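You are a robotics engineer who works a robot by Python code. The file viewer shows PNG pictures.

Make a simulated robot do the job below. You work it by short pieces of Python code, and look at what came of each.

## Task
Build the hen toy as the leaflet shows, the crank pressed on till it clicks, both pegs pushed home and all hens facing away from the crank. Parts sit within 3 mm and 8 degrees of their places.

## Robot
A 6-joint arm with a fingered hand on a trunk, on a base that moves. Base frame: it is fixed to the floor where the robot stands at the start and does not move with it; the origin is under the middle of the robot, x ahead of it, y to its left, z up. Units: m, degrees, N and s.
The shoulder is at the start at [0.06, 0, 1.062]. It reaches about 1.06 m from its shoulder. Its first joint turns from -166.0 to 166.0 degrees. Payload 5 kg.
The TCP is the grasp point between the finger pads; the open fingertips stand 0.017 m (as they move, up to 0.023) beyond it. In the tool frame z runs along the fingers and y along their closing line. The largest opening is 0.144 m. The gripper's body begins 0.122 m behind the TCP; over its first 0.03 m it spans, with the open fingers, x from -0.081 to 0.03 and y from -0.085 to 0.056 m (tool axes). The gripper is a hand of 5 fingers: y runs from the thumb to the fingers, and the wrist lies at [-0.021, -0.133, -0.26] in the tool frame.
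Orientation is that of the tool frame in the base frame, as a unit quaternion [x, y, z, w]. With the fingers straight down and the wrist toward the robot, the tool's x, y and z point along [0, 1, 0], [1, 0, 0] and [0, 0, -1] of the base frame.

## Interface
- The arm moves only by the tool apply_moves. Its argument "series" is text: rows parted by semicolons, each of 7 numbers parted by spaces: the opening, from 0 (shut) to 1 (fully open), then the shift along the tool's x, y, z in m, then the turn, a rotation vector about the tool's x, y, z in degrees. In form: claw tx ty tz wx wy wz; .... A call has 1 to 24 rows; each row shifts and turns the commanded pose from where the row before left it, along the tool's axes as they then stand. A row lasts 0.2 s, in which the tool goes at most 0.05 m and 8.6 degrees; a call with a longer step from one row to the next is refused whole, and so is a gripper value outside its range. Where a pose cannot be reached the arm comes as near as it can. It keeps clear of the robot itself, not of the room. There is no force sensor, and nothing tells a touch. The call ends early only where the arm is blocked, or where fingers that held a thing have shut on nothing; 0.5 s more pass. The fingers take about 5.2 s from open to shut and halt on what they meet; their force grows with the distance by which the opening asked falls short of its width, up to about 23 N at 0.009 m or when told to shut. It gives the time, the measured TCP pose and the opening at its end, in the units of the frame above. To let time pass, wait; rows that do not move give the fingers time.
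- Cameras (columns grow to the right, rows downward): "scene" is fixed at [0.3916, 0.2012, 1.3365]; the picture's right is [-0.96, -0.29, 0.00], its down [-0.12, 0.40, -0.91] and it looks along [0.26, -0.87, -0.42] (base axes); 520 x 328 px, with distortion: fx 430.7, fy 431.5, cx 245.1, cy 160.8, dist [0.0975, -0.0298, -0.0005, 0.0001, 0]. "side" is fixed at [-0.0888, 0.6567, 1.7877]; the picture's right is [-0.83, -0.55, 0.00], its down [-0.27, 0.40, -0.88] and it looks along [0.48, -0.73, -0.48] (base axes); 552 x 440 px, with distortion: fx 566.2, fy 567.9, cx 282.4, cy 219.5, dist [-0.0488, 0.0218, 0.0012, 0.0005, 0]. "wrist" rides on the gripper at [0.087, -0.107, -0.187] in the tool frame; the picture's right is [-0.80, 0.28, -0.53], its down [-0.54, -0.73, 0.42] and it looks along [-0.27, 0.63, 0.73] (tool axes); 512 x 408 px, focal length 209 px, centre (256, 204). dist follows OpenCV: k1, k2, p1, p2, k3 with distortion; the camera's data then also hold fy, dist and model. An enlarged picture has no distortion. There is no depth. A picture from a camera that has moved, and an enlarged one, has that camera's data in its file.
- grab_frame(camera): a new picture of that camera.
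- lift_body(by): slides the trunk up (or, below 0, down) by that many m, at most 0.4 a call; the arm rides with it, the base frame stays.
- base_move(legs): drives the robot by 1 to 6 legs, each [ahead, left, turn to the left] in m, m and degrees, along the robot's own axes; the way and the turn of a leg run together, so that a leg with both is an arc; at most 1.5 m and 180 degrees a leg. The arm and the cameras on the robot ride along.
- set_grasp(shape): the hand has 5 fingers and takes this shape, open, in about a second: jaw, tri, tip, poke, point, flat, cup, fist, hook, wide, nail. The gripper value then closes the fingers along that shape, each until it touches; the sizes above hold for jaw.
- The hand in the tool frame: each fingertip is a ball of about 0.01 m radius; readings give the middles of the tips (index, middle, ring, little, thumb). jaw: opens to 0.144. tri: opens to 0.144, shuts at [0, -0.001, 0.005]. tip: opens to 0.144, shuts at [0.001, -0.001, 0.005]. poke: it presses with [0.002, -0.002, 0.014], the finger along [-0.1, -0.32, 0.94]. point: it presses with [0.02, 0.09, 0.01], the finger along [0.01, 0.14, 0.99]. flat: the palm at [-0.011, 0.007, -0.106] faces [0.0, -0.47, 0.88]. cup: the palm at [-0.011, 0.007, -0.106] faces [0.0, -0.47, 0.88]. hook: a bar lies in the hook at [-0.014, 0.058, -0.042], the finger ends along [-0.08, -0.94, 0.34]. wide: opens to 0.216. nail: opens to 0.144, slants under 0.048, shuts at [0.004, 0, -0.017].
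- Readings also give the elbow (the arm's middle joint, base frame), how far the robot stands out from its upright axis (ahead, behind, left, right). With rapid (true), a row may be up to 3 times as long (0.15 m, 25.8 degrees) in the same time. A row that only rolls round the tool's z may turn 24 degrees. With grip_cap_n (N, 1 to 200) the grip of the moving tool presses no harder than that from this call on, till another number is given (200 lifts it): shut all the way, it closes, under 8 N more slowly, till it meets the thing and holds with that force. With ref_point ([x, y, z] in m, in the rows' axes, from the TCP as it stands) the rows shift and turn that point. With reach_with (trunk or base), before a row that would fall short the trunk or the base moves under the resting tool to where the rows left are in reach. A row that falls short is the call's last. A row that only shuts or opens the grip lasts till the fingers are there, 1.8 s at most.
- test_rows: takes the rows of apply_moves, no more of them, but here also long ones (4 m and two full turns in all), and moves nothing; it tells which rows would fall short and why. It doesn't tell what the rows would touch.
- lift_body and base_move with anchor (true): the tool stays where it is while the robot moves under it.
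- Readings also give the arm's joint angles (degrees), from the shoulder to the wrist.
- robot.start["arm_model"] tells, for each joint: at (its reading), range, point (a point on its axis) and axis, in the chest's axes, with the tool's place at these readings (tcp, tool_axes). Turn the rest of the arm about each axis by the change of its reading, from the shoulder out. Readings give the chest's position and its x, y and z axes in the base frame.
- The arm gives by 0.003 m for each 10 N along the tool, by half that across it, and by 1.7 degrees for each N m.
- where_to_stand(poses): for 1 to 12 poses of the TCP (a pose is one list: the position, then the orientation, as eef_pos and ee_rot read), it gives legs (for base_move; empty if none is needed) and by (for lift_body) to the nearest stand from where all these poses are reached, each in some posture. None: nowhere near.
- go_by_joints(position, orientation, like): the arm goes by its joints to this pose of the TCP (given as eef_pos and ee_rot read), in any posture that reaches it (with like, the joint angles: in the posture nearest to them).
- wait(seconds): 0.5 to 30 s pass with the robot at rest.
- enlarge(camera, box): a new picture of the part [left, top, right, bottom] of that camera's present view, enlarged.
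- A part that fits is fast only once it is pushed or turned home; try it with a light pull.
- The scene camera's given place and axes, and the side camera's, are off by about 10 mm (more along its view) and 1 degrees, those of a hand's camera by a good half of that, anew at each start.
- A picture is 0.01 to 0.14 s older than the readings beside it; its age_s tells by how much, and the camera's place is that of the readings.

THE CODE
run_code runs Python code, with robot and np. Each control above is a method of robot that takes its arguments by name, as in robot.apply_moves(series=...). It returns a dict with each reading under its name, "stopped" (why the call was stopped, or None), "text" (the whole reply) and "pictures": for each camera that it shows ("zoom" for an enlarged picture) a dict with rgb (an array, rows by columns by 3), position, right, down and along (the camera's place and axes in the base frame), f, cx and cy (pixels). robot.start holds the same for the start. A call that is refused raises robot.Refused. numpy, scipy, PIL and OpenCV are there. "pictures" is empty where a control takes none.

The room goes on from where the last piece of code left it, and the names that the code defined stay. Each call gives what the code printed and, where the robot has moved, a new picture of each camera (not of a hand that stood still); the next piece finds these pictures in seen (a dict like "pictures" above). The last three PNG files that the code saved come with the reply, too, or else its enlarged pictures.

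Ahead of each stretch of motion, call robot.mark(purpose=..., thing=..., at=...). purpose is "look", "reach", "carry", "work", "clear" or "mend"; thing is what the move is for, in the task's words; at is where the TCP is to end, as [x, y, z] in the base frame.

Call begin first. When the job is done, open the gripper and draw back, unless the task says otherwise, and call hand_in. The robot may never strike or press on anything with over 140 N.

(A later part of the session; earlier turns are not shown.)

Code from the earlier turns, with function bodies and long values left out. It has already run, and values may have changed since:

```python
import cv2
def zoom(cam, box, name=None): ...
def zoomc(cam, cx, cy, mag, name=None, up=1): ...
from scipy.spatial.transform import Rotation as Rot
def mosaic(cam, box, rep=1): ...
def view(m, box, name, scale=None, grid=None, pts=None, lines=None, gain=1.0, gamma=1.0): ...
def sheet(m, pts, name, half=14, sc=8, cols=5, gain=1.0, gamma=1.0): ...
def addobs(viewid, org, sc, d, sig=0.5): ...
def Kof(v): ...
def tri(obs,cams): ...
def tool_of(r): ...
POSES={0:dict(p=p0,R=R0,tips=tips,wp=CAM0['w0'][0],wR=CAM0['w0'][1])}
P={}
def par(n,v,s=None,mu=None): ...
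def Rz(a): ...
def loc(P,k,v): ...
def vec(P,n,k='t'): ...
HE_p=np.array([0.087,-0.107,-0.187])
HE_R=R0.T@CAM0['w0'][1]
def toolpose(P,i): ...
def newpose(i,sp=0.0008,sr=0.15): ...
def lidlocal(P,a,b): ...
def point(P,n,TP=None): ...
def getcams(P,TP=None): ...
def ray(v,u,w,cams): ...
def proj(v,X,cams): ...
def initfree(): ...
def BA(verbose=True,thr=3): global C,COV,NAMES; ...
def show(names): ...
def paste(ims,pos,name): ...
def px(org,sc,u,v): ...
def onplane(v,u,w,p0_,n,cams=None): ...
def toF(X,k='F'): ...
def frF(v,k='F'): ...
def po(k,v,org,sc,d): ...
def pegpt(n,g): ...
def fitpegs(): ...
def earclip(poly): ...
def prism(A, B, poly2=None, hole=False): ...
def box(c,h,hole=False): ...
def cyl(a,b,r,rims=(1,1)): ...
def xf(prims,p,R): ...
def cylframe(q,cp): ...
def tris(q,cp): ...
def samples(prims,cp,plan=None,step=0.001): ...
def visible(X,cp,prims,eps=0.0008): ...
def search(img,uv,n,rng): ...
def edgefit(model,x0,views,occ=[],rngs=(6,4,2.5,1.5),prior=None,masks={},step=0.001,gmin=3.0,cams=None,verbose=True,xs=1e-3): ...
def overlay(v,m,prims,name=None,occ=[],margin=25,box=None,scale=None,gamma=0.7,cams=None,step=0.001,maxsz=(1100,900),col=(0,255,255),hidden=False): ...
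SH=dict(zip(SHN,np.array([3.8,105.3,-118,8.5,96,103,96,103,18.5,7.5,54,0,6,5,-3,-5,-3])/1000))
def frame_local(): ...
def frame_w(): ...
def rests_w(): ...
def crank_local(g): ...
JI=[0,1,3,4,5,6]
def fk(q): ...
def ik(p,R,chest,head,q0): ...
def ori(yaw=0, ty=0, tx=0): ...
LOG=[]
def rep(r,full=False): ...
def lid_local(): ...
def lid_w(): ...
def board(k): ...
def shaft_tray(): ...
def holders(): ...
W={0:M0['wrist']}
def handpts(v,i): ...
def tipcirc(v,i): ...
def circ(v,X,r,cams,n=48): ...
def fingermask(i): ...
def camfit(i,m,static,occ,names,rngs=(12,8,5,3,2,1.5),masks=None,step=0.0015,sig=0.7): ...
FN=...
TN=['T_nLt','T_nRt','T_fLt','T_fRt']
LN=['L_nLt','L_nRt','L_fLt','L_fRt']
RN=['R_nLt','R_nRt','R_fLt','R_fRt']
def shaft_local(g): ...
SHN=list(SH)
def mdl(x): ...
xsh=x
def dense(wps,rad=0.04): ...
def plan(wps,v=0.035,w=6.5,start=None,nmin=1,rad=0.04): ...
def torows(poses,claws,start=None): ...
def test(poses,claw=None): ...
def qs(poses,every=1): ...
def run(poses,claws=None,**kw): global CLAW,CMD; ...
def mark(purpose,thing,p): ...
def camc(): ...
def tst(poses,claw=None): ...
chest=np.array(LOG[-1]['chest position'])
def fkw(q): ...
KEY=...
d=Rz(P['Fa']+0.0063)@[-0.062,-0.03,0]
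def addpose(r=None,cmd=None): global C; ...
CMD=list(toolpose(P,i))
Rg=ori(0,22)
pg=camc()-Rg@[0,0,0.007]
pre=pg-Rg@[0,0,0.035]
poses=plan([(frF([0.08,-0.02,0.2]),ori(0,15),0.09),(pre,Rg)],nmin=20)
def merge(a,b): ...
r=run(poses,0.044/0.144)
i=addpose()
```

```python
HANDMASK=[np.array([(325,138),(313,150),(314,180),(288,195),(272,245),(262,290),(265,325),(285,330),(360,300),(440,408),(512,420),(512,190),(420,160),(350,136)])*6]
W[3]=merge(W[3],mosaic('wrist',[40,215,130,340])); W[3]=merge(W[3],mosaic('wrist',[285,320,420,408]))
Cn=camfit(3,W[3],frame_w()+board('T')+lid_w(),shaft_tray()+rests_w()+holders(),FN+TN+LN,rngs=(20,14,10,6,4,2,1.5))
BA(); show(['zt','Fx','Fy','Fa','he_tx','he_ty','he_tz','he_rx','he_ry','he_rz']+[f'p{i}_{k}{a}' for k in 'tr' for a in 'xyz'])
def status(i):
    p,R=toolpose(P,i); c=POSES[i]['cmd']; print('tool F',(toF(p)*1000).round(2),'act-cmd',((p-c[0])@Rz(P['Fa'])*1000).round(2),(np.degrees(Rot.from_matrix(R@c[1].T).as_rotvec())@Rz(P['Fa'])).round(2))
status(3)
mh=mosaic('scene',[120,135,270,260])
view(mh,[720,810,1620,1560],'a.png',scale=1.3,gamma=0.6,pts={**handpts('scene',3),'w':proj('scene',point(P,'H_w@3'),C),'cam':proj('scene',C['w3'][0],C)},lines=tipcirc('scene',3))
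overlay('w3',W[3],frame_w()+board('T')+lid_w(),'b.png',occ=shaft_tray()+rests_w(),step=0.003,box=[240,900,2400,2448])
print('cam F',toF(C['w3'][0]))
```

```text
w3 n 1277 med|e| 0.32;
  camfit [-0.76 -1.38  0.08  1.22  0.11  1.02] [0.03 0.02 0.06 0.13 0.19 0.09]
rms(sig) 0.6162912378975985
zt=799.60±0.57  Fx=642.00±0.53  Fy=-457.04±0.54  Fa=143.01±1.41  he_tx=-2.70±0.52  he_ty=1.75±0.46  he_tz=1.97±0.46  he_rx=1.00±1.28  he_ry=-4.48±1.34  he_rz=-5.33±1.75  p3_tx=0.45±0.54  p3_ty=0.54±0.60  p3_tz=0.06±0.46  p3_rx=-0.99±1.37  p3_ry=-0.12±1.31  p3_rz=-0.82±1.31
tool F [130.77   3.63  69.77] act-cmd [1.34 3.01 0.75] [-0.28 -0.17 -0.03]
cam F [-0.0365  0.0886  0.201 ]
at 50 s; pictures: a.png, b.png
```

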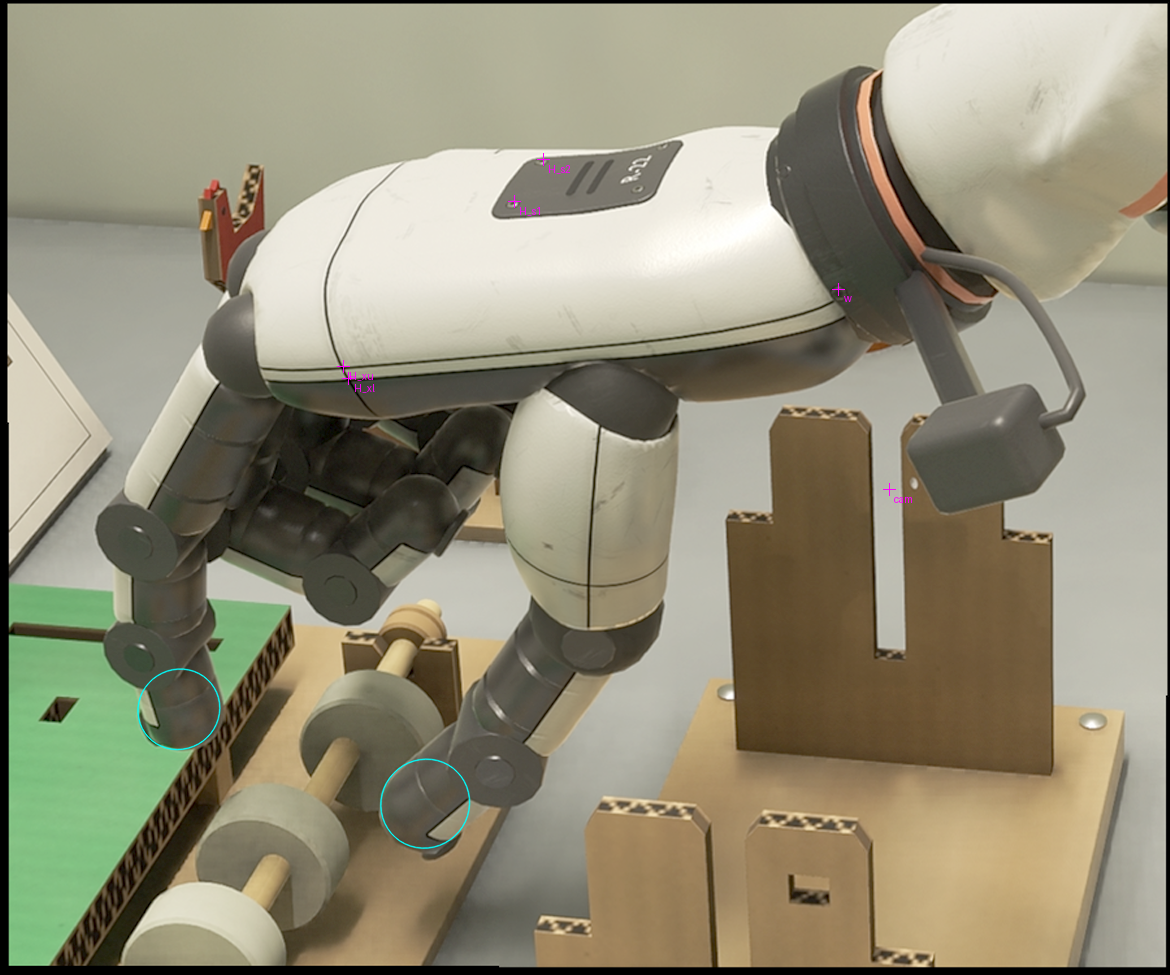

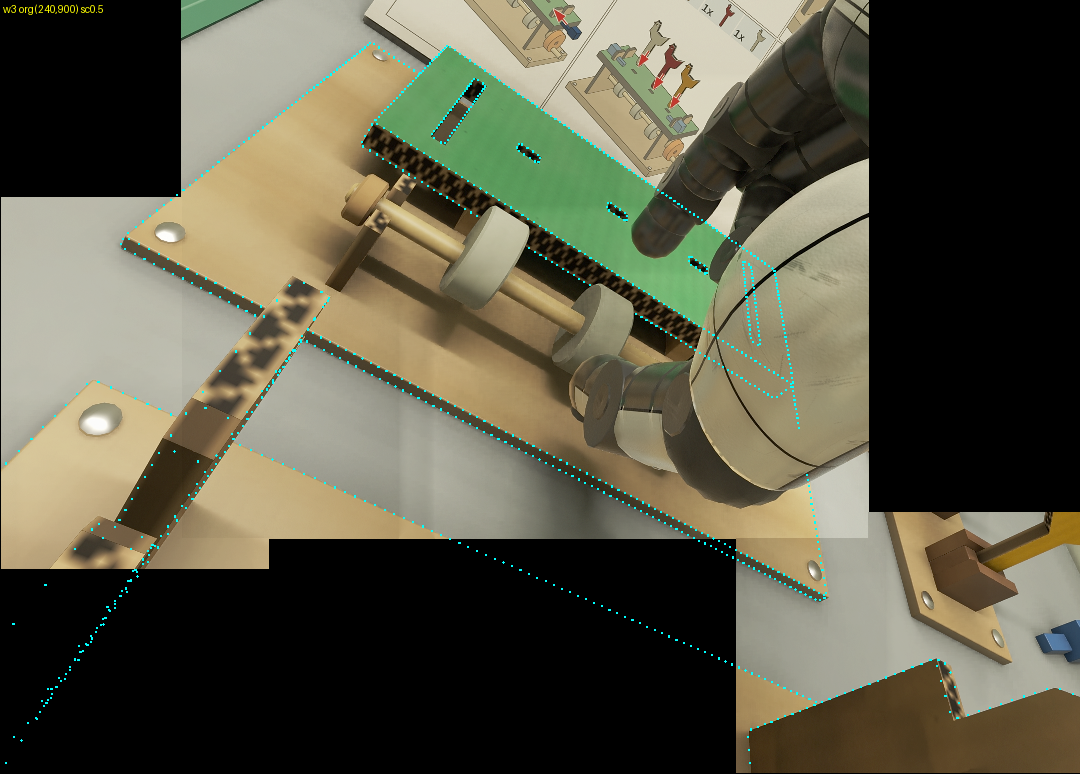

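```python
addobs('scene',(720,810),1.3,{'H_xu@3':(342,368),'H_xl@3':(348,380),'H_s1@3':(513,204),'H_s2@3':(541,161),'H_w@3':(839,292)},sig=1.2)
CMD=list(toolpose(P,3))
Rg=ori(0,22); pg=camc()-Rg@[0,0,0.0085]
poses=plan([(pg,Rg)],v=0.009)
r=run(poses,0.040/0.144)
i=addpose(); W[i]=mosaic('wrist',[60,120,290,330])
Cn=camfit(i,W[i],frame_w()+board('T')+lid_w(),shaft_tray()+rests_w()+holders(),FN+TN+LN,rngs=(20,14,10,6,4,2,1.5))
BA(); status(i); p,R=toolpose(P,i); print('cam centre in tool',R.T@(camc()-p)*1000)
mh=mosaic('scene',[130,205,215,260])
view(mh,[780,1230,1290,1560],'a.png',scale=2,gamma=0.6,lines=tipcirc('scene',i))
view(W[i],[1150,1150,1750,1800],'b.png',scale=1.4,gamma=0.6,lines=tipcirc(f'w{i}',i))
```

```text
t 52.0 stop None F [140.9  -1.7  36.8] gap 0.0411 q [7.6, -0.4, 0.0, 119.8, 75.5, 15.8, -91.1] chest [0.0967, -0.4405, 0.842]
   tips [[0.1, 29.4, 4.8], [-12.1, -4.8, -67.0], [-35.0, -10.5, -78.7], [-51.8, -11.0, -87.4], [-0.1, -31.4, 4.3]]
   rows 6 read-cmd [-0.8 -1.8 -1.2] [0.21 0.07 0.11]
pose 4 cam in tool [  86.8 -106.3 -188.8] rot diff [ 0.22  0.09 -0.07]
   w4 n 909 med|e| 0.39;
  camfit [-0.85 -1.24  1.33  0.93  3.29  0.93] [0.03 0.02 0.09 0.17 0.27 0.12]
rms(sig) 0.6106021119285596
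tool F [142.18  -0.94  36.83] act-cmd [ 0.1  -1.31 -0.86] [ 0.26 -0.05  0.03]
cam centre in tool [ 1.0775 -0.1769  7.1432]
at 52 s; pictures: scene, wrist, side, a.png, b.png
```

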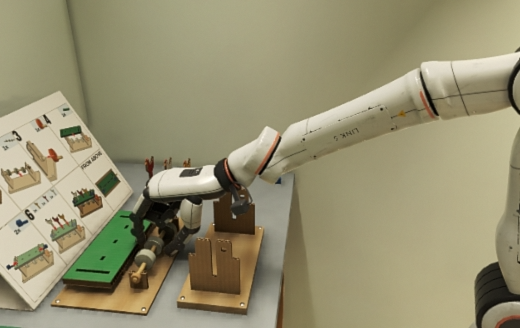

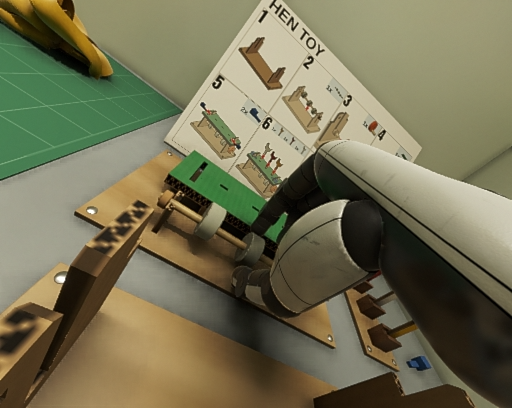

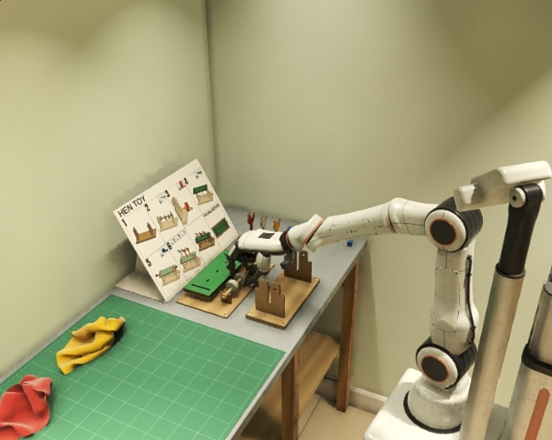

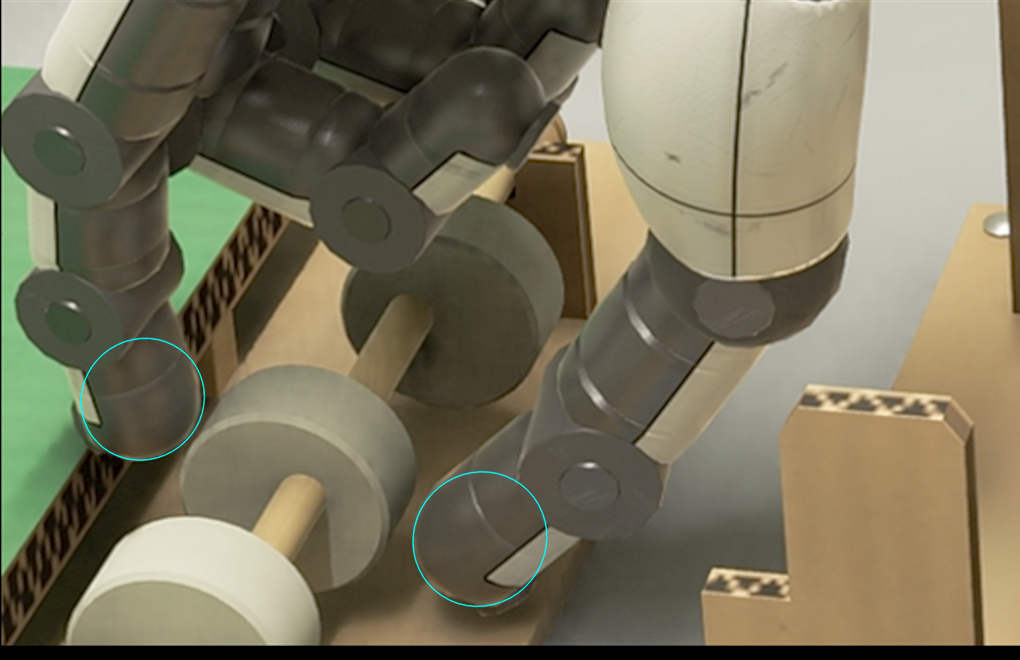

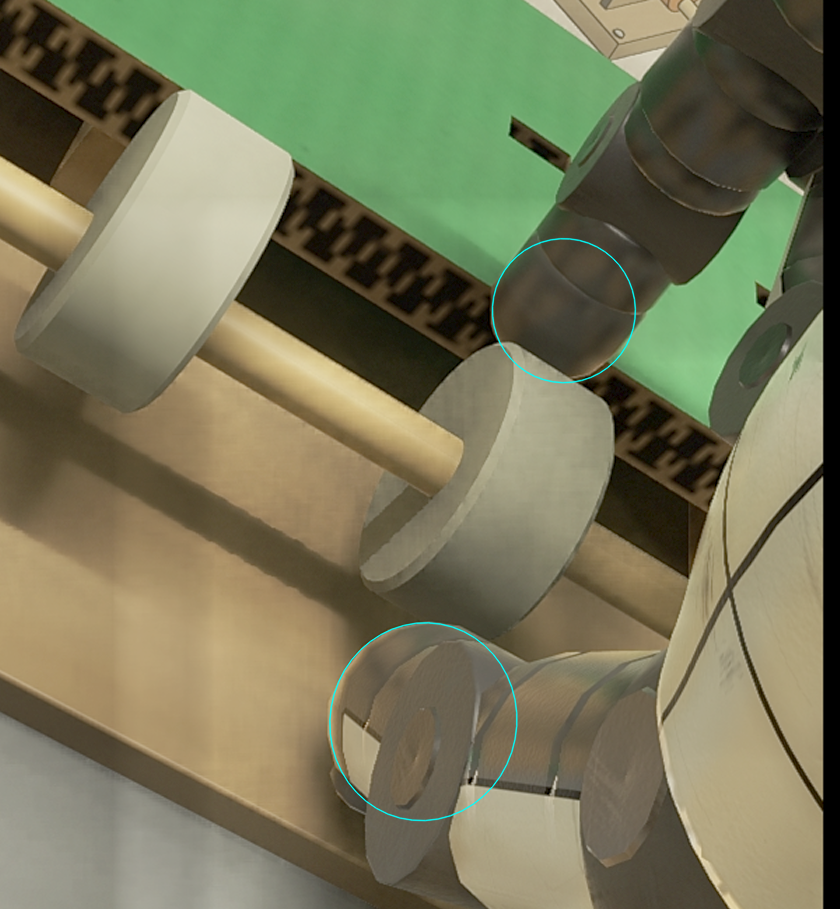

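```python
def grip(c,n=1,**kw): return run([tuple(CMD)]*n,c,**kw)
r=grip(0.0,2,grip_cap_n=16)
mh=mosaic('scene',[130,205,215,260]); m=mosaic('wrist',[200,200,290,300])
paste([view(mh,[780,1230,1290,1560],None,scale=1.4,gamma=0.6),view(m,[1200,1200,1740,1800],None,scale=0.9,gamma=0.6)],[(0,0),(720,0)],'a.png')
```

```text
t 53.5 stop None F [141.2  -1.4  36.9] gap 0.0304 q [7.5, -0.5, 0.0, 119.9, 75.6, 15.8, -91.1] chest [0.0967, -0.4405, 0.842]
   tips [[0.7, 25.0, 5.4], [-12.1, -5.2, -77.2], [-34.8, -8.5, -87.2], [-50.8, -9.3, -94.9], [0.6, -24.7, 3.2]]
   rows 2 read-cmd [-0.9 -1.7 -0.8] [0.23 0.08 0.03]
at 54 s; pictures: scene, wrist, side, a.png
```

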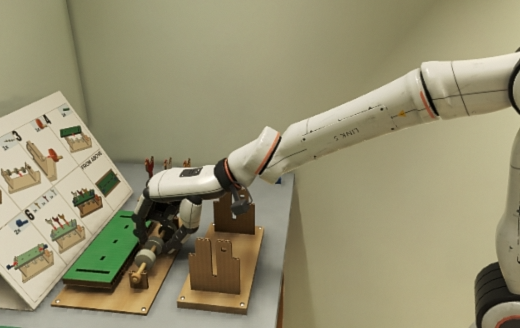

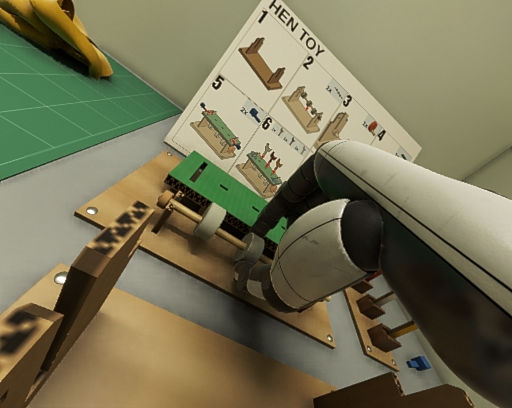

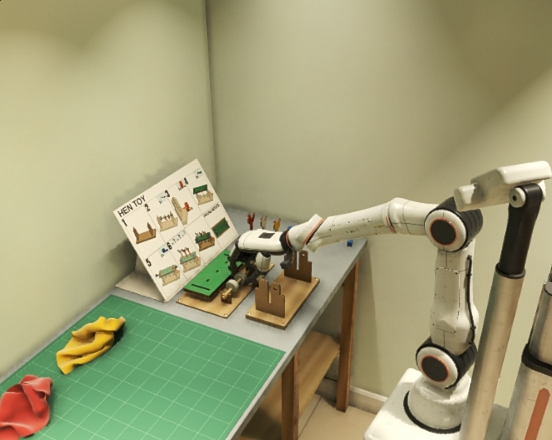

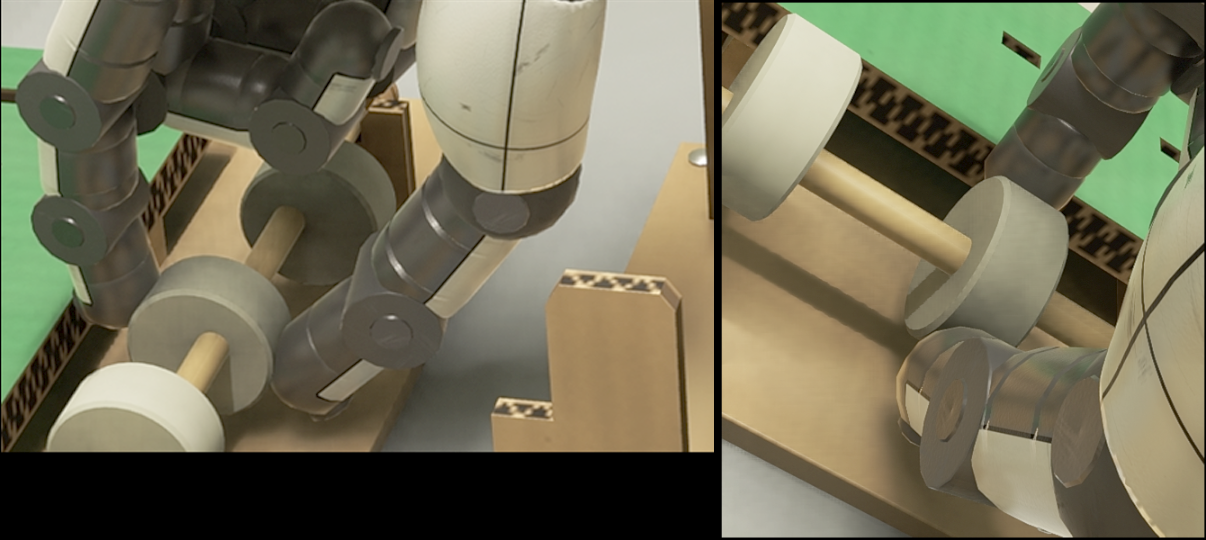

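```python
mark('carry','camshaft',frF([0.003,0,0.055]))
up=np.array([0,0,1.])
r=run(plan([(CMD[0]+0.06*up,CMD[1])],v=0.012))
i=addpose(); W[i]=mosaic('wrist',[90,160,330,345])
Cn=camfit(i,W[i],frame_w()+board('T')+lid_w(),xf(shaft_tray(),0.06*up,np.eye(3))+rests_w()+holders(),FN+TN+LN,rngs=(20,14,10,6,4,2,1.5))
BA(); status(i)
def autobox(v,prims,margin=6):
    X=np.concatenate([np.atleast_2d(q[k])+d for q in prims for k in 'AB' for d in ([0] if q['k']=='p' else np.r_[np.eye(3),-np.eye(3)]*q['r'])]); uv=proj(v,X,C)/6
    return [*(uv.min(0)-margin),*(uv.max(0)+margin)]
def shoot(prims,cams=('scene','side'),margin=8,rep=1): return {v:mosaic('wrist' if v[0]=='w' else v,autobox(v,prims,margin),rep) for v in cams}
def posefit(local,p,R,views,occ=[],masks={},rngs=(8,6,4,2.5,1.5),prior=(0.01,)*3+(0.2,)*3,step=0.001,gmin=3):
    RF=Rz(P['Fa'])
    def T(x): return p+RF@x[:3],Rot.from_rotvec(RF@x[3:]).as_matrix()@R
    x,sd=edgefit(lambda x:xf(local,*T(x)),np.zeros(6),views,occ=occ,masks=masks,rngs=rngs,prior=prior,step=step,gmin=gmin)
    q,Q=T(x); print('  pose F',(toF(q)*1000).round(2),'d',(x[:3]*1000).round(2),np.degrees(x[3:]).round(2),'sd',(sd[:3]*1000).round(2),np.degrees(sd[3:]).round(2))
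    return q,Q
sp,sR=frF(xsh[:3],'T')+0.06*up,Rz(P['Ta'])
V=shoot(xf(shaft_local(SH),sp,sR)); V[f'w{i}']=W[i]
sp,sR=posefit(shaft_local(SH),sp,sR,V,masks={f'w{i}':fingermask(i)},rngs=(12,8,6,4,2.5,1.5))
for v,nm in zip(V,'abc'): overlay(v,V[v],xf(shaft_local(SH),sp,sR),nm+'.png',step=0.002,maxsz=(900,700))
```

```text
t 55.6 stop None F [140.6  -1.6  98.2] gap 0.0301 q [7.6, -3.9, 0.0, 114.6, 45.6, 20.3, -62.4] chest [0.0967, -0.4405, 0.842]
   tips [[0.7, 25.0, 5.4], [-11.5, -2.6, -83.4], [-35.1, -7.3, -92.6], [-52.0, -7.3, -99.4], [0.6, -24.7, 3.2]]
   rows 8 read-cmd [-1.5 -1.9  0.5] [0.23 0.08 0.03]
pose 5 cam in tool [  87.3 -107.5 -187.5] rot diff [ 0.11 -0.01  0.07]
   w5 n 822 med|e| 0.29;
  camfit [-0.88 -0.6  -0.26  0.58 -0.02  0.7 ] [0.06 0.04 0.14 0.26 0.41 0.15]
rms(sig) 0.6043062441635336
tool F [141.12  -1.04  98.59] act-cmd [-1.11 -1.47  0.86] [0.26 0.07 0.03]
   scene n 742 med|e| 0.37;   side n 749 med|e| 0.34;   w5 n 443 med|e| 0.3;
  pose F [140.17   0.31  94.78] d [-0.66  0.15  1.  ] [-0.17 -1.41 -0.3 ] sd [0.03 0.02 0.03] [0.02 0.43 0.02]
at 56 s; pictures: scene, wrist, side, a.png, b.png, c.png
```

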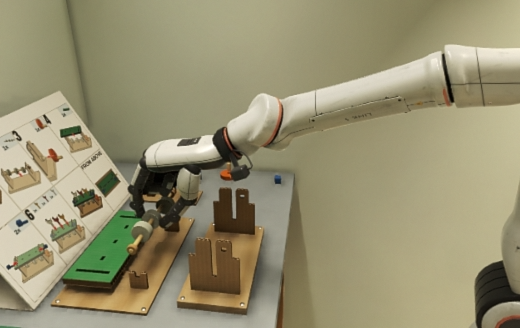

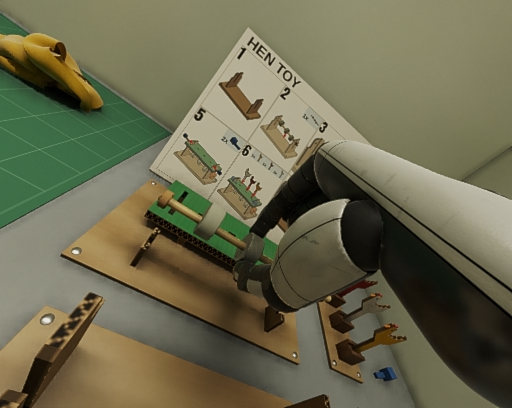

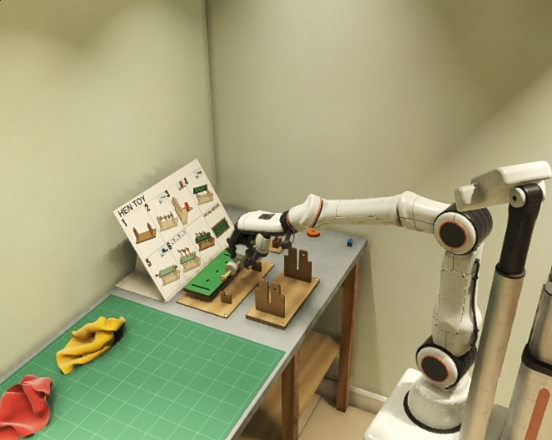

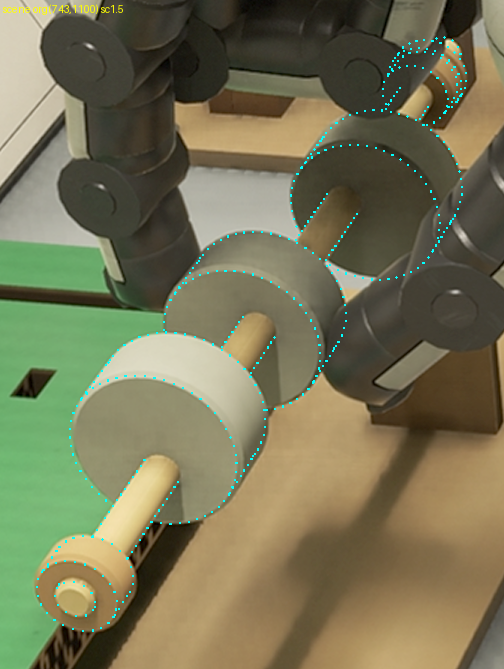

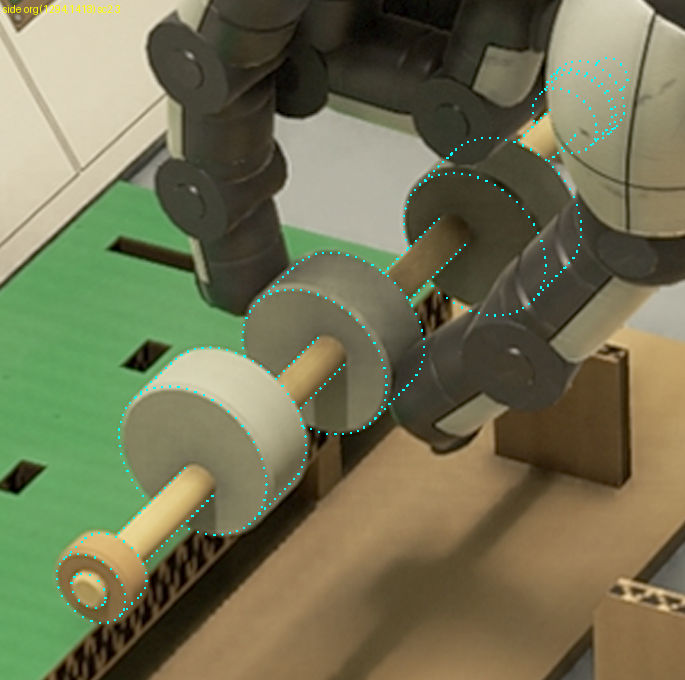

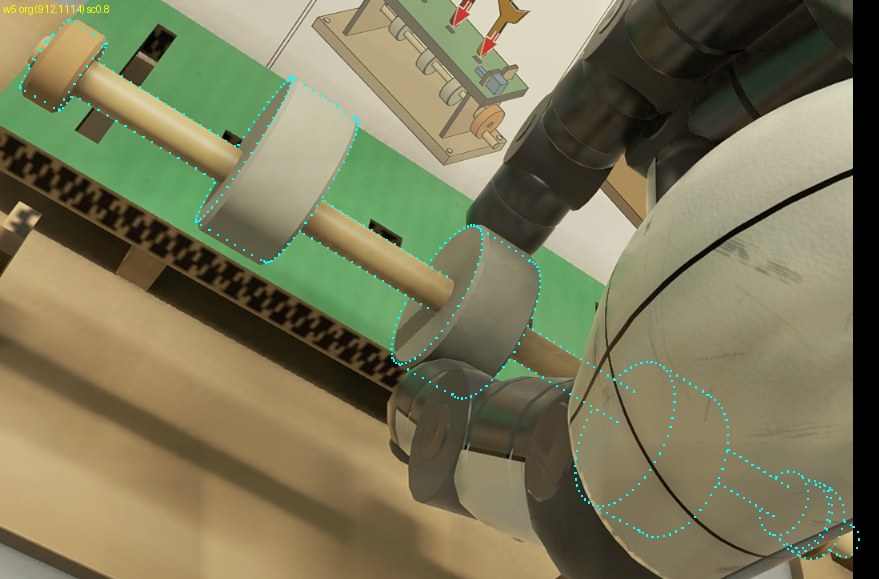

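```python
def RF(ax,deg): a=np.zeros(3); a['xyz'.index(ax)]=np.radians(deg); return Rot.from_rotvec(Rz(P['Fa'])@a).as_matrix()
def tool_for(op,oR,tp,tR,base=None):
    b=base or CMD; D=tR@oR.T; return tp+D@(b[0]-op),D@b[1]
def align(oR,axis,target):
    a=oR@axis; c=np.cross(a,target); n=np.linalg.norm(c)
    return Rot.from_rotvec(c/max(n,1e-12)*np.arctan2(n,a@target)).as_matrix()@oR
FY=lambda:Rz(P['Fa'])@[0,1,0]; FX=lambda:Rz(P['Fa'])@[1,0,0]
tR=RF('y',16)@align(sR,[0,1,0],FY())
tp=frF([0,0,0.135]); g=tool_for(sp,sR,tp,tR); print(Rz(P['Fa']).T@g[1])
inh=(toolpose(P,i)[1].T@(sp-toolpose(P,i)[0]),toolpose(P,i)[1].T@sR)
mid=tool_for(sp,sR,frF([0.11,0,0.165]),RF('y',-9)@tR); ab=tool_for(sp,sR,frF([0,0,0.165]),tR)
poses=plan([(*mid,0.04),(*ab,0.02),g],v=0.02); print(len(poses),qs(poses,3)); s=tst(poses); print(s)
assert s.startswith('every')
r=run(poses)
i=addpose(); W[i]=mosaic('wrist',[60,120,330,400])
p,R=toolpose(P,i); sp,sR=p+R@inh[0],R@inh[1]
Cn=camfit(i,W[i],frame_w()+board('T')+lid_w(),xf(shaft_local(SH),sp,sR)+rests_w()+holders(),FN+TN+LN,rngs=(20,14,10,6,4,2,1.5),sig=0.5)
BA(); status(i); p,R=toolpose(P,i); sp,sR=p+R@inh[0],R@inh[1]
V=shoot(xf(shaft_local(SH),sp,sR)); V[f'w{i}']=W[i]
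sp,sR=posefit(shaft_local(SH),sp,sR,V,masks={f'w{i}':fingermask(i)},occ=frame_w())
def ends(): print('ends',(toF(sp+sR@[0,0.0923,0])*1000).round(2),(toF(sp+sR@[0,-0.0923,0])*1000).round(2))
ends()
for v,nm in zip(V,'abc'): overlay(v,V[v],xf(shaft_local(SH),sp,sR)+frame_w()[1:],nm+'.png',step=0.002,maxsz=(1000,800),box=np.array(autobox(v,xf(shaft_local(SH),sp,sR),8))*6)
```

```text
[[-0.0048  0.9945  0.1045]
 [ 1.      0.0043  0.0048]
 [ 0.0043  0.1045 -0.9945]]
13 [[  6.  -4. 114.  40.  21. -58.   0.]
 [  7.  -7. 108.  19.  33. -42.   0.]
 [  8. -11. 107.   9.  45. -39.   0.]
 [ 10. -17. 110.   4.  54. -40.   0.]
 [ 10. -18. 115.   6.  51. -41.   0.]]
every row is in reach
t 58.5 stop None F [  1.5  -3.5 138.8] gap 0.0301 q [11.7, -18.2, 0.0, 114.7, 6.6, 51.3, -42.6] chest [0.0963, -0.4405, 0.842]
   tips [[0.7, 25.0, 5.4], [-11.5, -2.6, -83.4], [-35.1, -7.3, -92.6], [-52.0, -7.3, -99.4], [0.6, -24.7, 3.2]]
   rows 13 read-cmd [-1.3 -3.6  1.5] [ 0.2  -0.13 -0.15]
pose 6 cam in tool [  87.1 -108.3 -186.8] rot diff [0.12 0.21 0.09]
   w6 n 1991 med|e| 0.29;
  camfit [-0.41 -0.49 -0.04 -1.26 -0.75  0.35] [0.06 0.05 0.08 0.19 0.24 0.11]
rms(sig) 0.583007554034207
tool F [  1.12  -2.67 138.29] act-cmd [-1.72 -2.88  1.06] [ 0.34 -0.01 -0.12]
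   scene n 663 med|e| 0.51;   side n 760 med|e| 0.48;   w6 n 438 med|e| 0.33;
  pose F [ -1.15  -1.37 135.43] d [-0.3  -0.06  0.53] [-0.31 -2.01 -0.2 ] sd [0.03 0.02 0.03] [0.03 0.5  0.02]
ends [ -0.69  90.93 135.08] [ -1.61 -93.66 135.78]
at 59 s; pictures: scene, wrist, side, a.png, b.png, c.png
```

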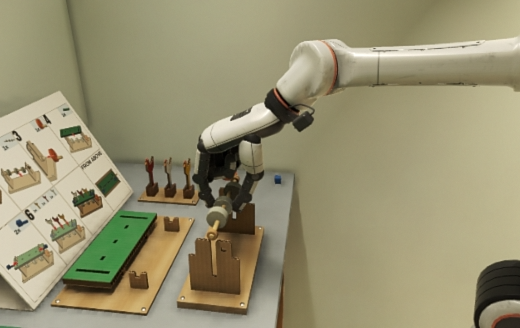

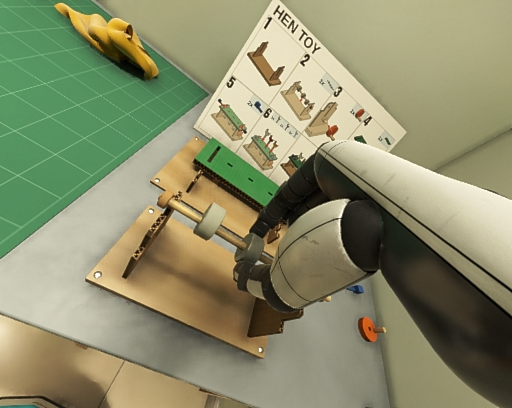

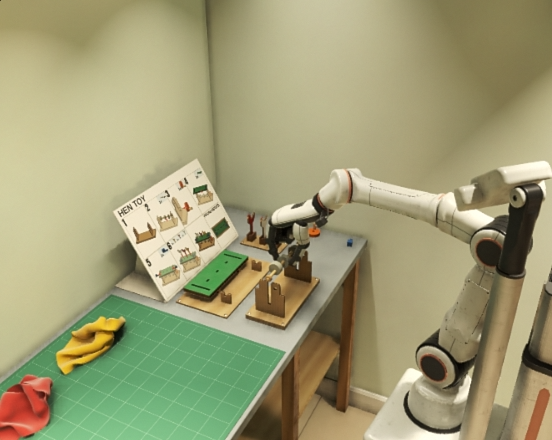

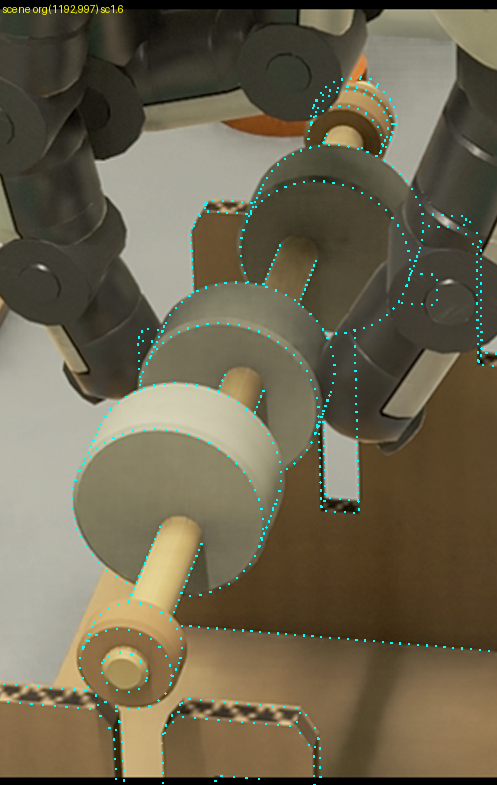

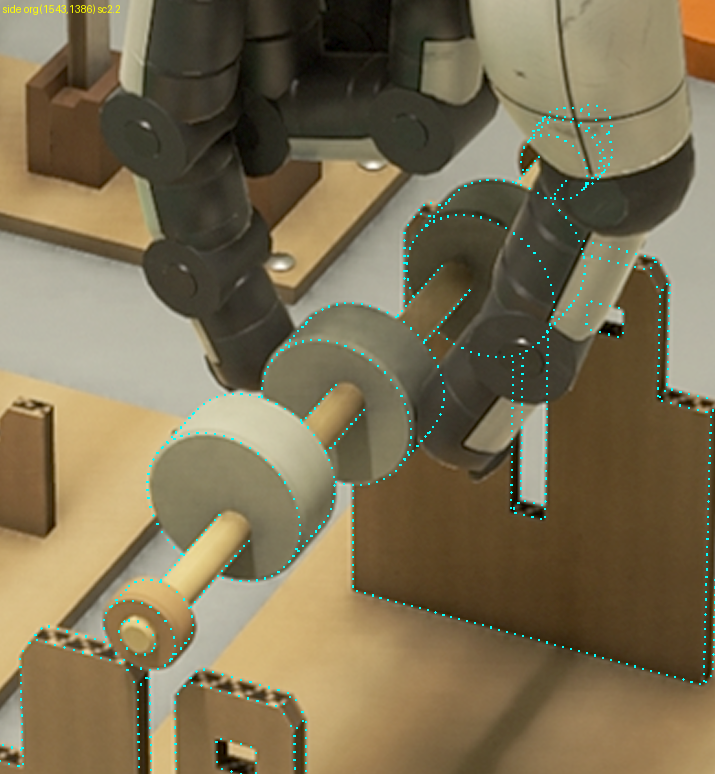

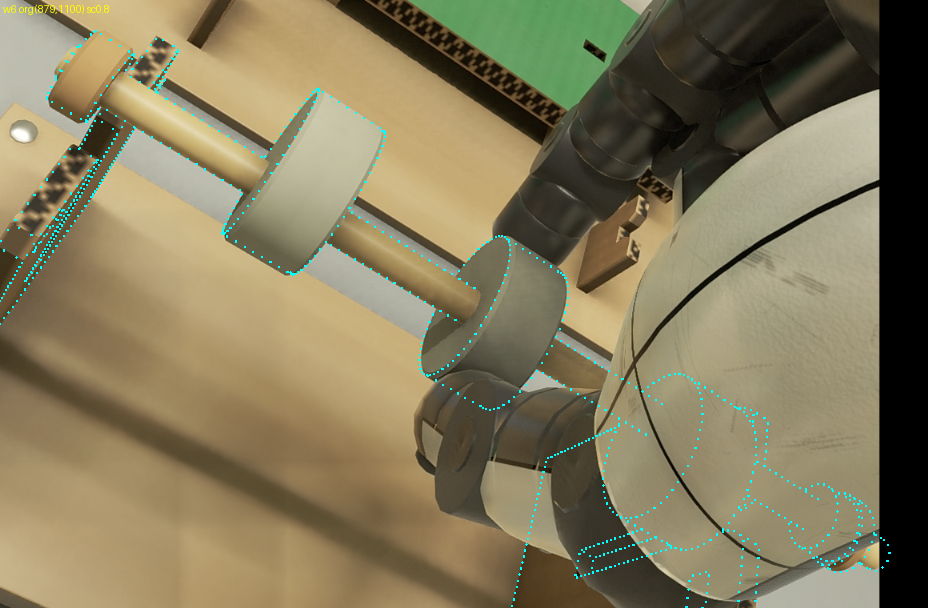

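```python
def mdl(x):
    g=dict(zip(SHN,x[6:])); return xf(shaft_local(g),sp+Rz(P['Fa'])@x[:3],Rot.from_rotvec(Rz(P['Fa'])@x[3:6]).as_matrix()@sR)
x0=np.r_[np.zeros(6),[SH[n] for n in SHN]]; x0[6]=0.0037
x,sd=edgefit(mdl,x0,V,occ=frame_w(),rngs=(4,3,2,1.5),prior=[0.005]*3+[0.05,0.001,0.05]+[0.001]*len(SHN),masks={f'w{i}':fingermask(i)})
print(x[:6]*1000); print({n:round(float(a)*1000,2) for n,a in zip(SHN,x[6:])})
ims=[]
for v in V:
    c=proj(v,sp+sR@[0,0.09,-0.004],C); h={'scene':60,'side':45}.get(v,120)
    ims.append(overlay(v,V[v],mdl(x)+frame_w()[1:],step=0.001,maxsz=(600,600),box=[c[0]-h,c[1]-h,c[0]+h,c[1]+h]))
c=proj('scene',sp+sR@[0,-0.09,-0.004],C);h=50; ims.append(overlay('scene',V['scene'],mdl(x)+frame_w()[1:],step=0.001,maxsz=(600,600),box=[c[0]-h,c[1]-h,c[0]+h,c[1]+h]))
paste(ims,[(0,0),(605,0),(0,605),(605,605)],'a.png')
print((Cn[f'w{i}'][0]-C[f'w{i}'][0])*1000)
```

```text
scene n 710 med|e| 0.38;   side n 760 med|e| 0.35;   w6 n 465 med|e| 0.27;
[-0.0213  0.3045 -0.0338  2.5962 -0.0009  1.1936]
{'r': 4.0, 'yn': 105.02, 'yf': -117.76, 'rc': 8.13, 'c0': 95.98, 'c1': 104.02, 'c0f': 95.32, 'c1f': 104.47, 'Rc': 17.38, 'cw': 8.02, 'cy': 54.01, 'e1x': 1.25, 'e1z': 5.35, 'e2x': 4.33, 'e2z': -3.07, 'e3x': -4.97, 'e3z': -1.83, 'c2f': 106.5, 'rc2': 9.03}
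[ 0.0272  0.0963 -0.0192]
at 59 s; pictures: a.png
```

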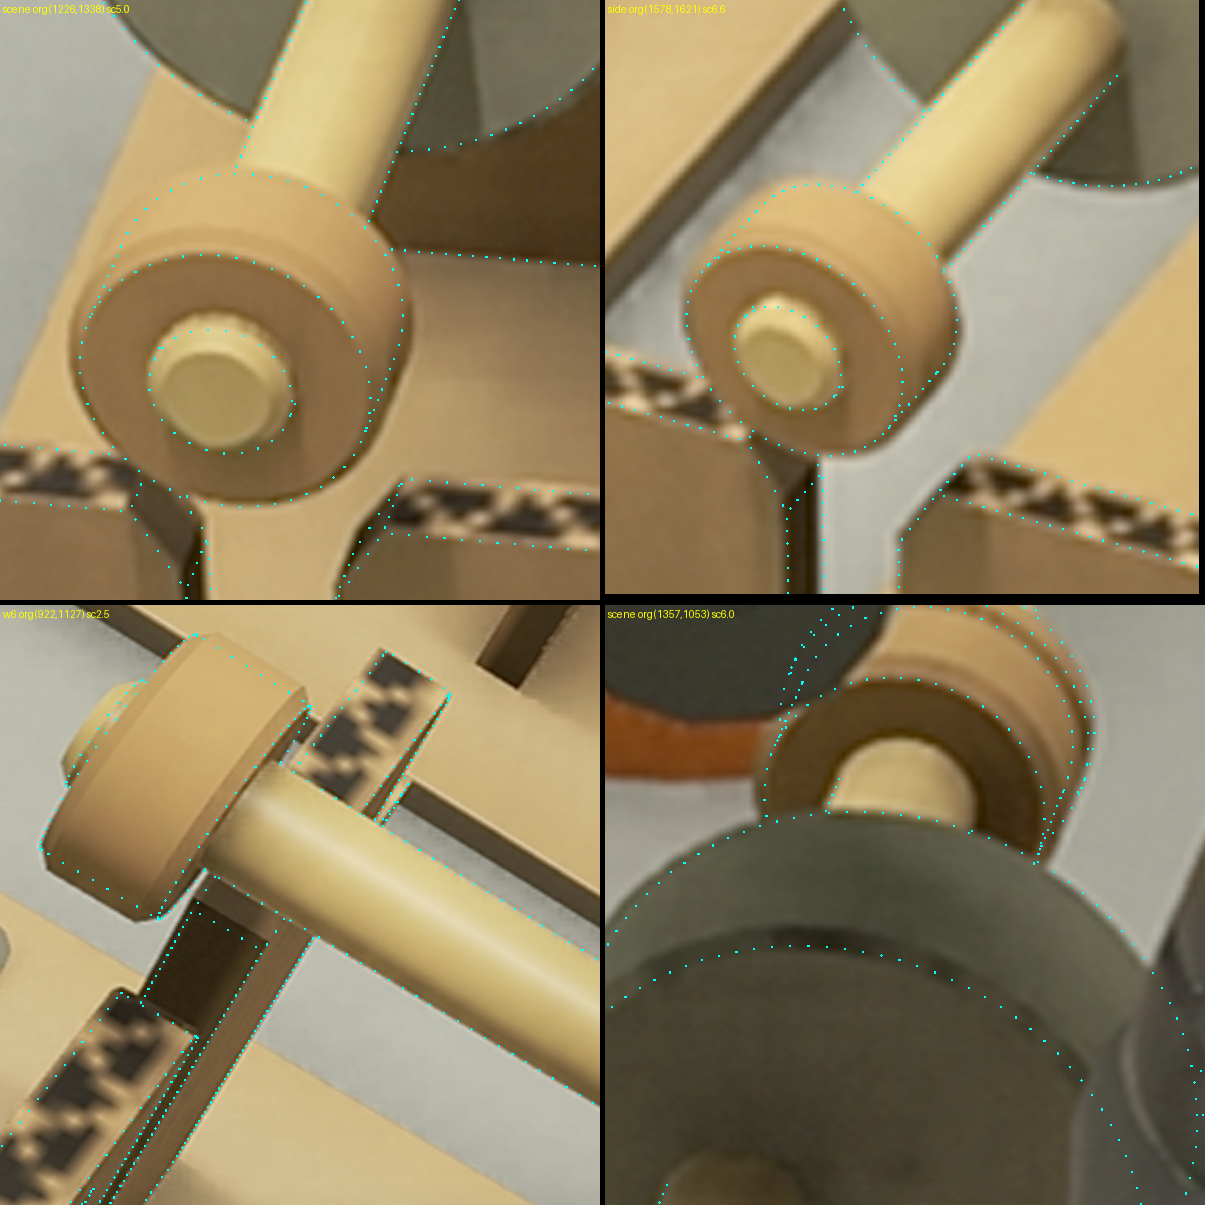

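```python
SH.update(c0=0.0960,c1=0.1042,c0f=0.0960,rc=0.0083,Rc=0.01745,cw=0.00805,cy=0.0541,yn=0.1052,r=0.0039,e1z=0.0052,e2x=0.0041,e2z=-0.0033,e3z=-0.0021)
def nudge(d=(0,0,0),rot=(0,0,0),about=None,base=None):
    b=base or CMD; D=Rot.from_rotvec(Rz(P['Fa'])@np.radians(rot)).as_matrix(); c=b[0] if about is None else about
    return c+D@(b[0]-c)+Rz(P['Fa'])@np.array(d)/1000.,D@b[1]
g=nudge((1.05,1.15,-8.2),(0.1,0,0.22))
r=run(plan([g],v=0.005))
def look(wbox,static,occ,names,sig=0.5,rngs=(14,10,6,4,2,1.5)):
    global i,Cn
    i=addpose(); W[i]=mosaic('wrist',wbox)
    for k in list(W):
        if 2<k<i-3: del W[k]
    Cn=camfit(i,W[i],static,occ() if callable(occ) else occ,names,rngs=rngs,sig=sig)
    # take the pose from the picture
    cp,cR,_=Cn[f'w{i}']; hR=Rot.from_rotvec(vec(P,'he','r')).as_matrix()@HE_R; R=cR@hR.T; p=cp-R@(HE_p+vec(P,'he'))
    for a,t_,r_ in zip('xyz',p-POSES[i]['p'],Rot.from_matrix(R@POSES[i]['R'].T).as_rotvec()): P[f'p{i}_t{a}']=t_; P[f'p{i}_r{a}']=r_
    C.update(getcams(P)); status(i); return toolpose(P,i)
def held(): p,R=toolpose(P,max(POSES)); return p+R@inh[0],R@inh[1]
def measure_shaft():
    global sp,sR,V
    look([70,125,310,375],frame_w()+board('T')+lid_w(),lambda:xf(shaft_local(SH),*held())+rests_w(),FN+TN+LN)
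    sp,sR=held(); V=shoot(xf(shaft_local(SH),sp,sR)); V[f'w{i}']=W[i]
    sp,sR=posefit(shaft_local(SH),sp,sR,V,masks={f'w{i}':fingermask(i)},occ=frame_w()); ends()
    ims=[]
    for v,y in [(v,0.09) for v in V]+[('scene',-0.09)]:
        c=proj(v,sp+sR@[0,y,-0.004],C); h={'scene':60,'side':45}.get(v,120)
        ims.append(overlay(v,V[v],xf(shaft_local(SH),sp,sR)+frame_w()[1:],step=0.002,maxsz=(450,450),box=[c[0]-h,c[1]-h,c[0]+h,c[1]+h]))
    paste(ims,[(0,0),(455,0),(0,455),(455,455)],'a.png')
measure_shaft()
```

```text
t 59.6 stop None F [  2.3  -1.3 130.2] gap 0.0301 q [11.3, -18.0, 0.0, 115.7, 7.4, 50.1, -42.9] chest [0.0963, -0.4405, 0.842]
   tips [[0.7, 25.0, 5.4], [-11.5, -2.6, -83.4], [-35.1, -7.3, -92.6], [-52.0, -7.3, -99.4], [0.6, -24.7, 3.2]]
   rows 4 read-cmd [-1.6 -2.7  1.1] [ 0.16 -0.05  0.12]
pose 7 cam in tool [  89.4 -107.7 -187.9] rot diff [0.12 0.13 0.05]
   w7 n 1976 med|e| 0.29;
  camfit [-0.62 -0.44  0.3   0.86 -0.46  0.16] [0.06 0.05 0.08 0.19 0.23 0.11]
tool F [  2.36   0.23 130.16] act-cmd [-1.53 -1.13  1.14] [0.19 0.04 0.14]
   scene n 698 med|e| 0.49;   side n 747 med|e| 0.49;   w7 n 455 med|e| 0.46;
  pose F [  0.11   1.7  127.3 ] d [-0.26  0.12  0.53] [-0.26 -3.44 -0.2 ] sd [0.03 0.02 0.03] [0.03 0.4  0.02]
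ends [ -0.2   94.   126.91] [  0.43 -90.6  127.69]
at 60 s; pictures: scene, wrist, side, a.png
```

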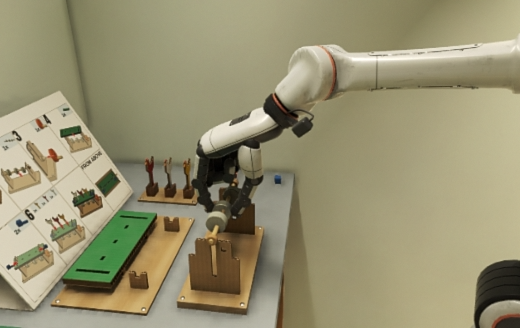

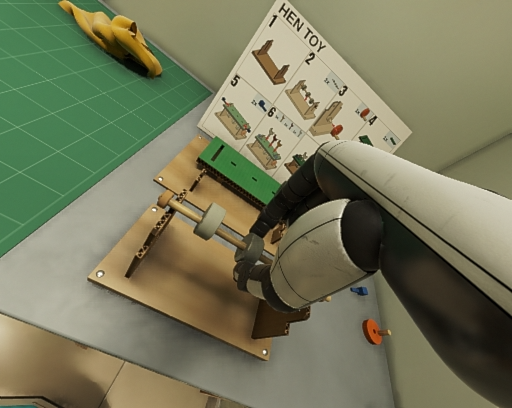

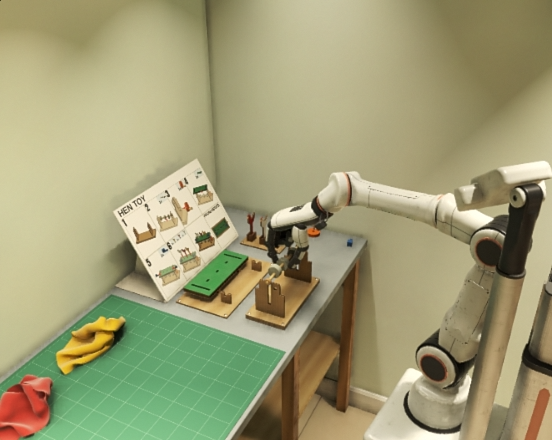

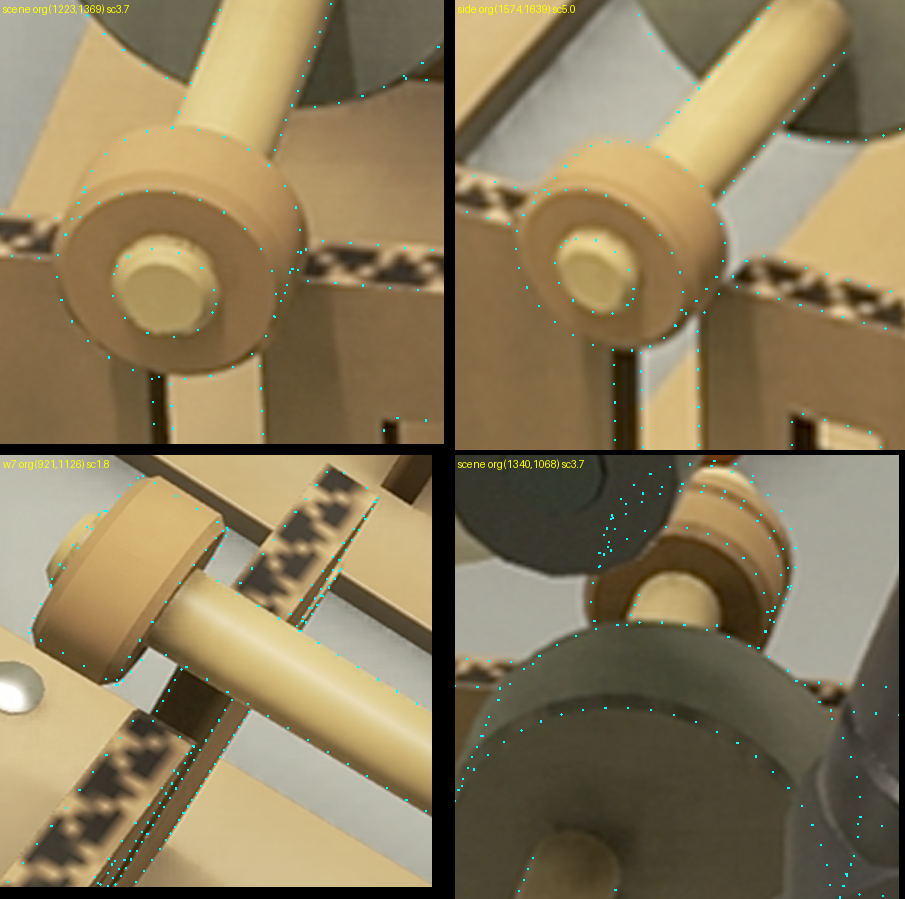

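```python
CH=np.array([0.0965,-0.4405,0.842]); HEAD=-0.0046
def qof(pose,q0): return ik(pose[0],pose[1],CH,HEAD,q0)[0][JI]
def jtab(k0=3):
    prev=None
    for k in sorted(POSES):
        if k<k0: continue
        q=POSES[k]['q']; qa=qof(toolpose(P,k),q); qc=qof(POSES[k]['cmd'],q) if k>3 else qa
        print(k,'act-cmd',(qa-qc).round(2),'read-act',(np.array(q)[JI]-qa).round(2),'dcmd',(qc-prev).round(2) if prev is not None else ''); prev=qc
jtab()
q0=LOG[-1]['joint angles']; print(np.diff([qof(p_,q0) for p_ in poses[-5:]],axis=0).round(2))
for l in LOG[-6:]: print(l['chest position'],l['chest axes'],l['robot x, y, heading'])
```

```text
3 act-cmd [0. 0. 0. 0. 0. 0.] read-act [ 0.66  0.07 -0.01  0.87  0.17 -1.01] dcmd 
4 act-cmd [ 0.34  0.13  0.04  0.93  0.49 -1.17] read-act [ 0.72 -0.02 -0.16 -0.9   0.22  0.68] dcmd [  0.1    3.95   0.51  17.34  -1.43 -16.93]
5 act-cmd [ 0.37 -0.08 -0.07  0.15  0.61 -0.41] read-act [ 0.7   0.07  0.02  0.64  0.13 -0.74] dcmd [ -0.    -3.37  -5.28 -30.67   4.47  29.37]
6 act-cmd [ 0.74 -0.07 -0.07  0.65  0.53 -0.92] read-act [ 0.67  0.11 -0.1   0.24 -0.06 -0.27] dcmd [  3.76 -14.36   0.23 -39.09  31.27  19.84]
7 act-cmd [ 0.44 -0.09 -0.09  0.43  0.55 -0.84] read-act [ 0.64  0.11 -0.05  0.26 -0.04 -0.24] dcmd [-0.08  0.22  0.97  0.99 -1.23 -0.41]
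[[ 0.6  -1.81  0.95 -1.55  2.84 -0.54]
 [ 0.42 -1.28  2.29  0.05  0.04 -0.59]
 [ 0.01 -0.05  1.74  1.1  -1.9  -0.21]
 [-0.    0.01  0.84  0.56 -0.96 -0.12]]
[0.0966, -0.4405, 0.842] [[1.0, 0.0046, -0.0007], [-0.0046, 1.0, -0.0003], [0.0007, 0.0003, 1.0]] [0.0923, -0.438, 0.2]
[0.0967, -0.4405, 0.842] [[1.0, 0.0046, -0.0008], [-0.0046, 1.0, -0.0003], [0.0008, 0.0003, 1.0]] [0.0923, -0.438, 0.2]
[0.0967, -0.4405, 0.842] [[1.0, 0.0046, -0.0008], [-0.0046, 1.0, -0.0003], [0.0008, 0.0003, 1.0]] [0.0923, -0.438, 0.2]
[0.0967, -0.4405, 0.842] [[1.0, 0.0046, -0.0008], [-0.0046, 1.0, -0.0003], [0.0008, 0.0003, 1.0]] [0.0923, -0.438, 0.2]
[0.0963, -0.4405, 0.842] [[1.0, 0.0046, -0.0004], [-0.0046, 1.0, -0.0003], [0.0004, 0.0003, 1.0]] [0.0923, -0.438, 0.2]
[0.0963, -0.4405, 0.842] [[1.0, 0.0046, -0.0004], [-0.0046, 1.0, -0.0003], [0.0004, 0.0003, 1.0]] [0.0923, -0.438, 0.2]
at 60 s; pictures: none, as the robot has not moved
```

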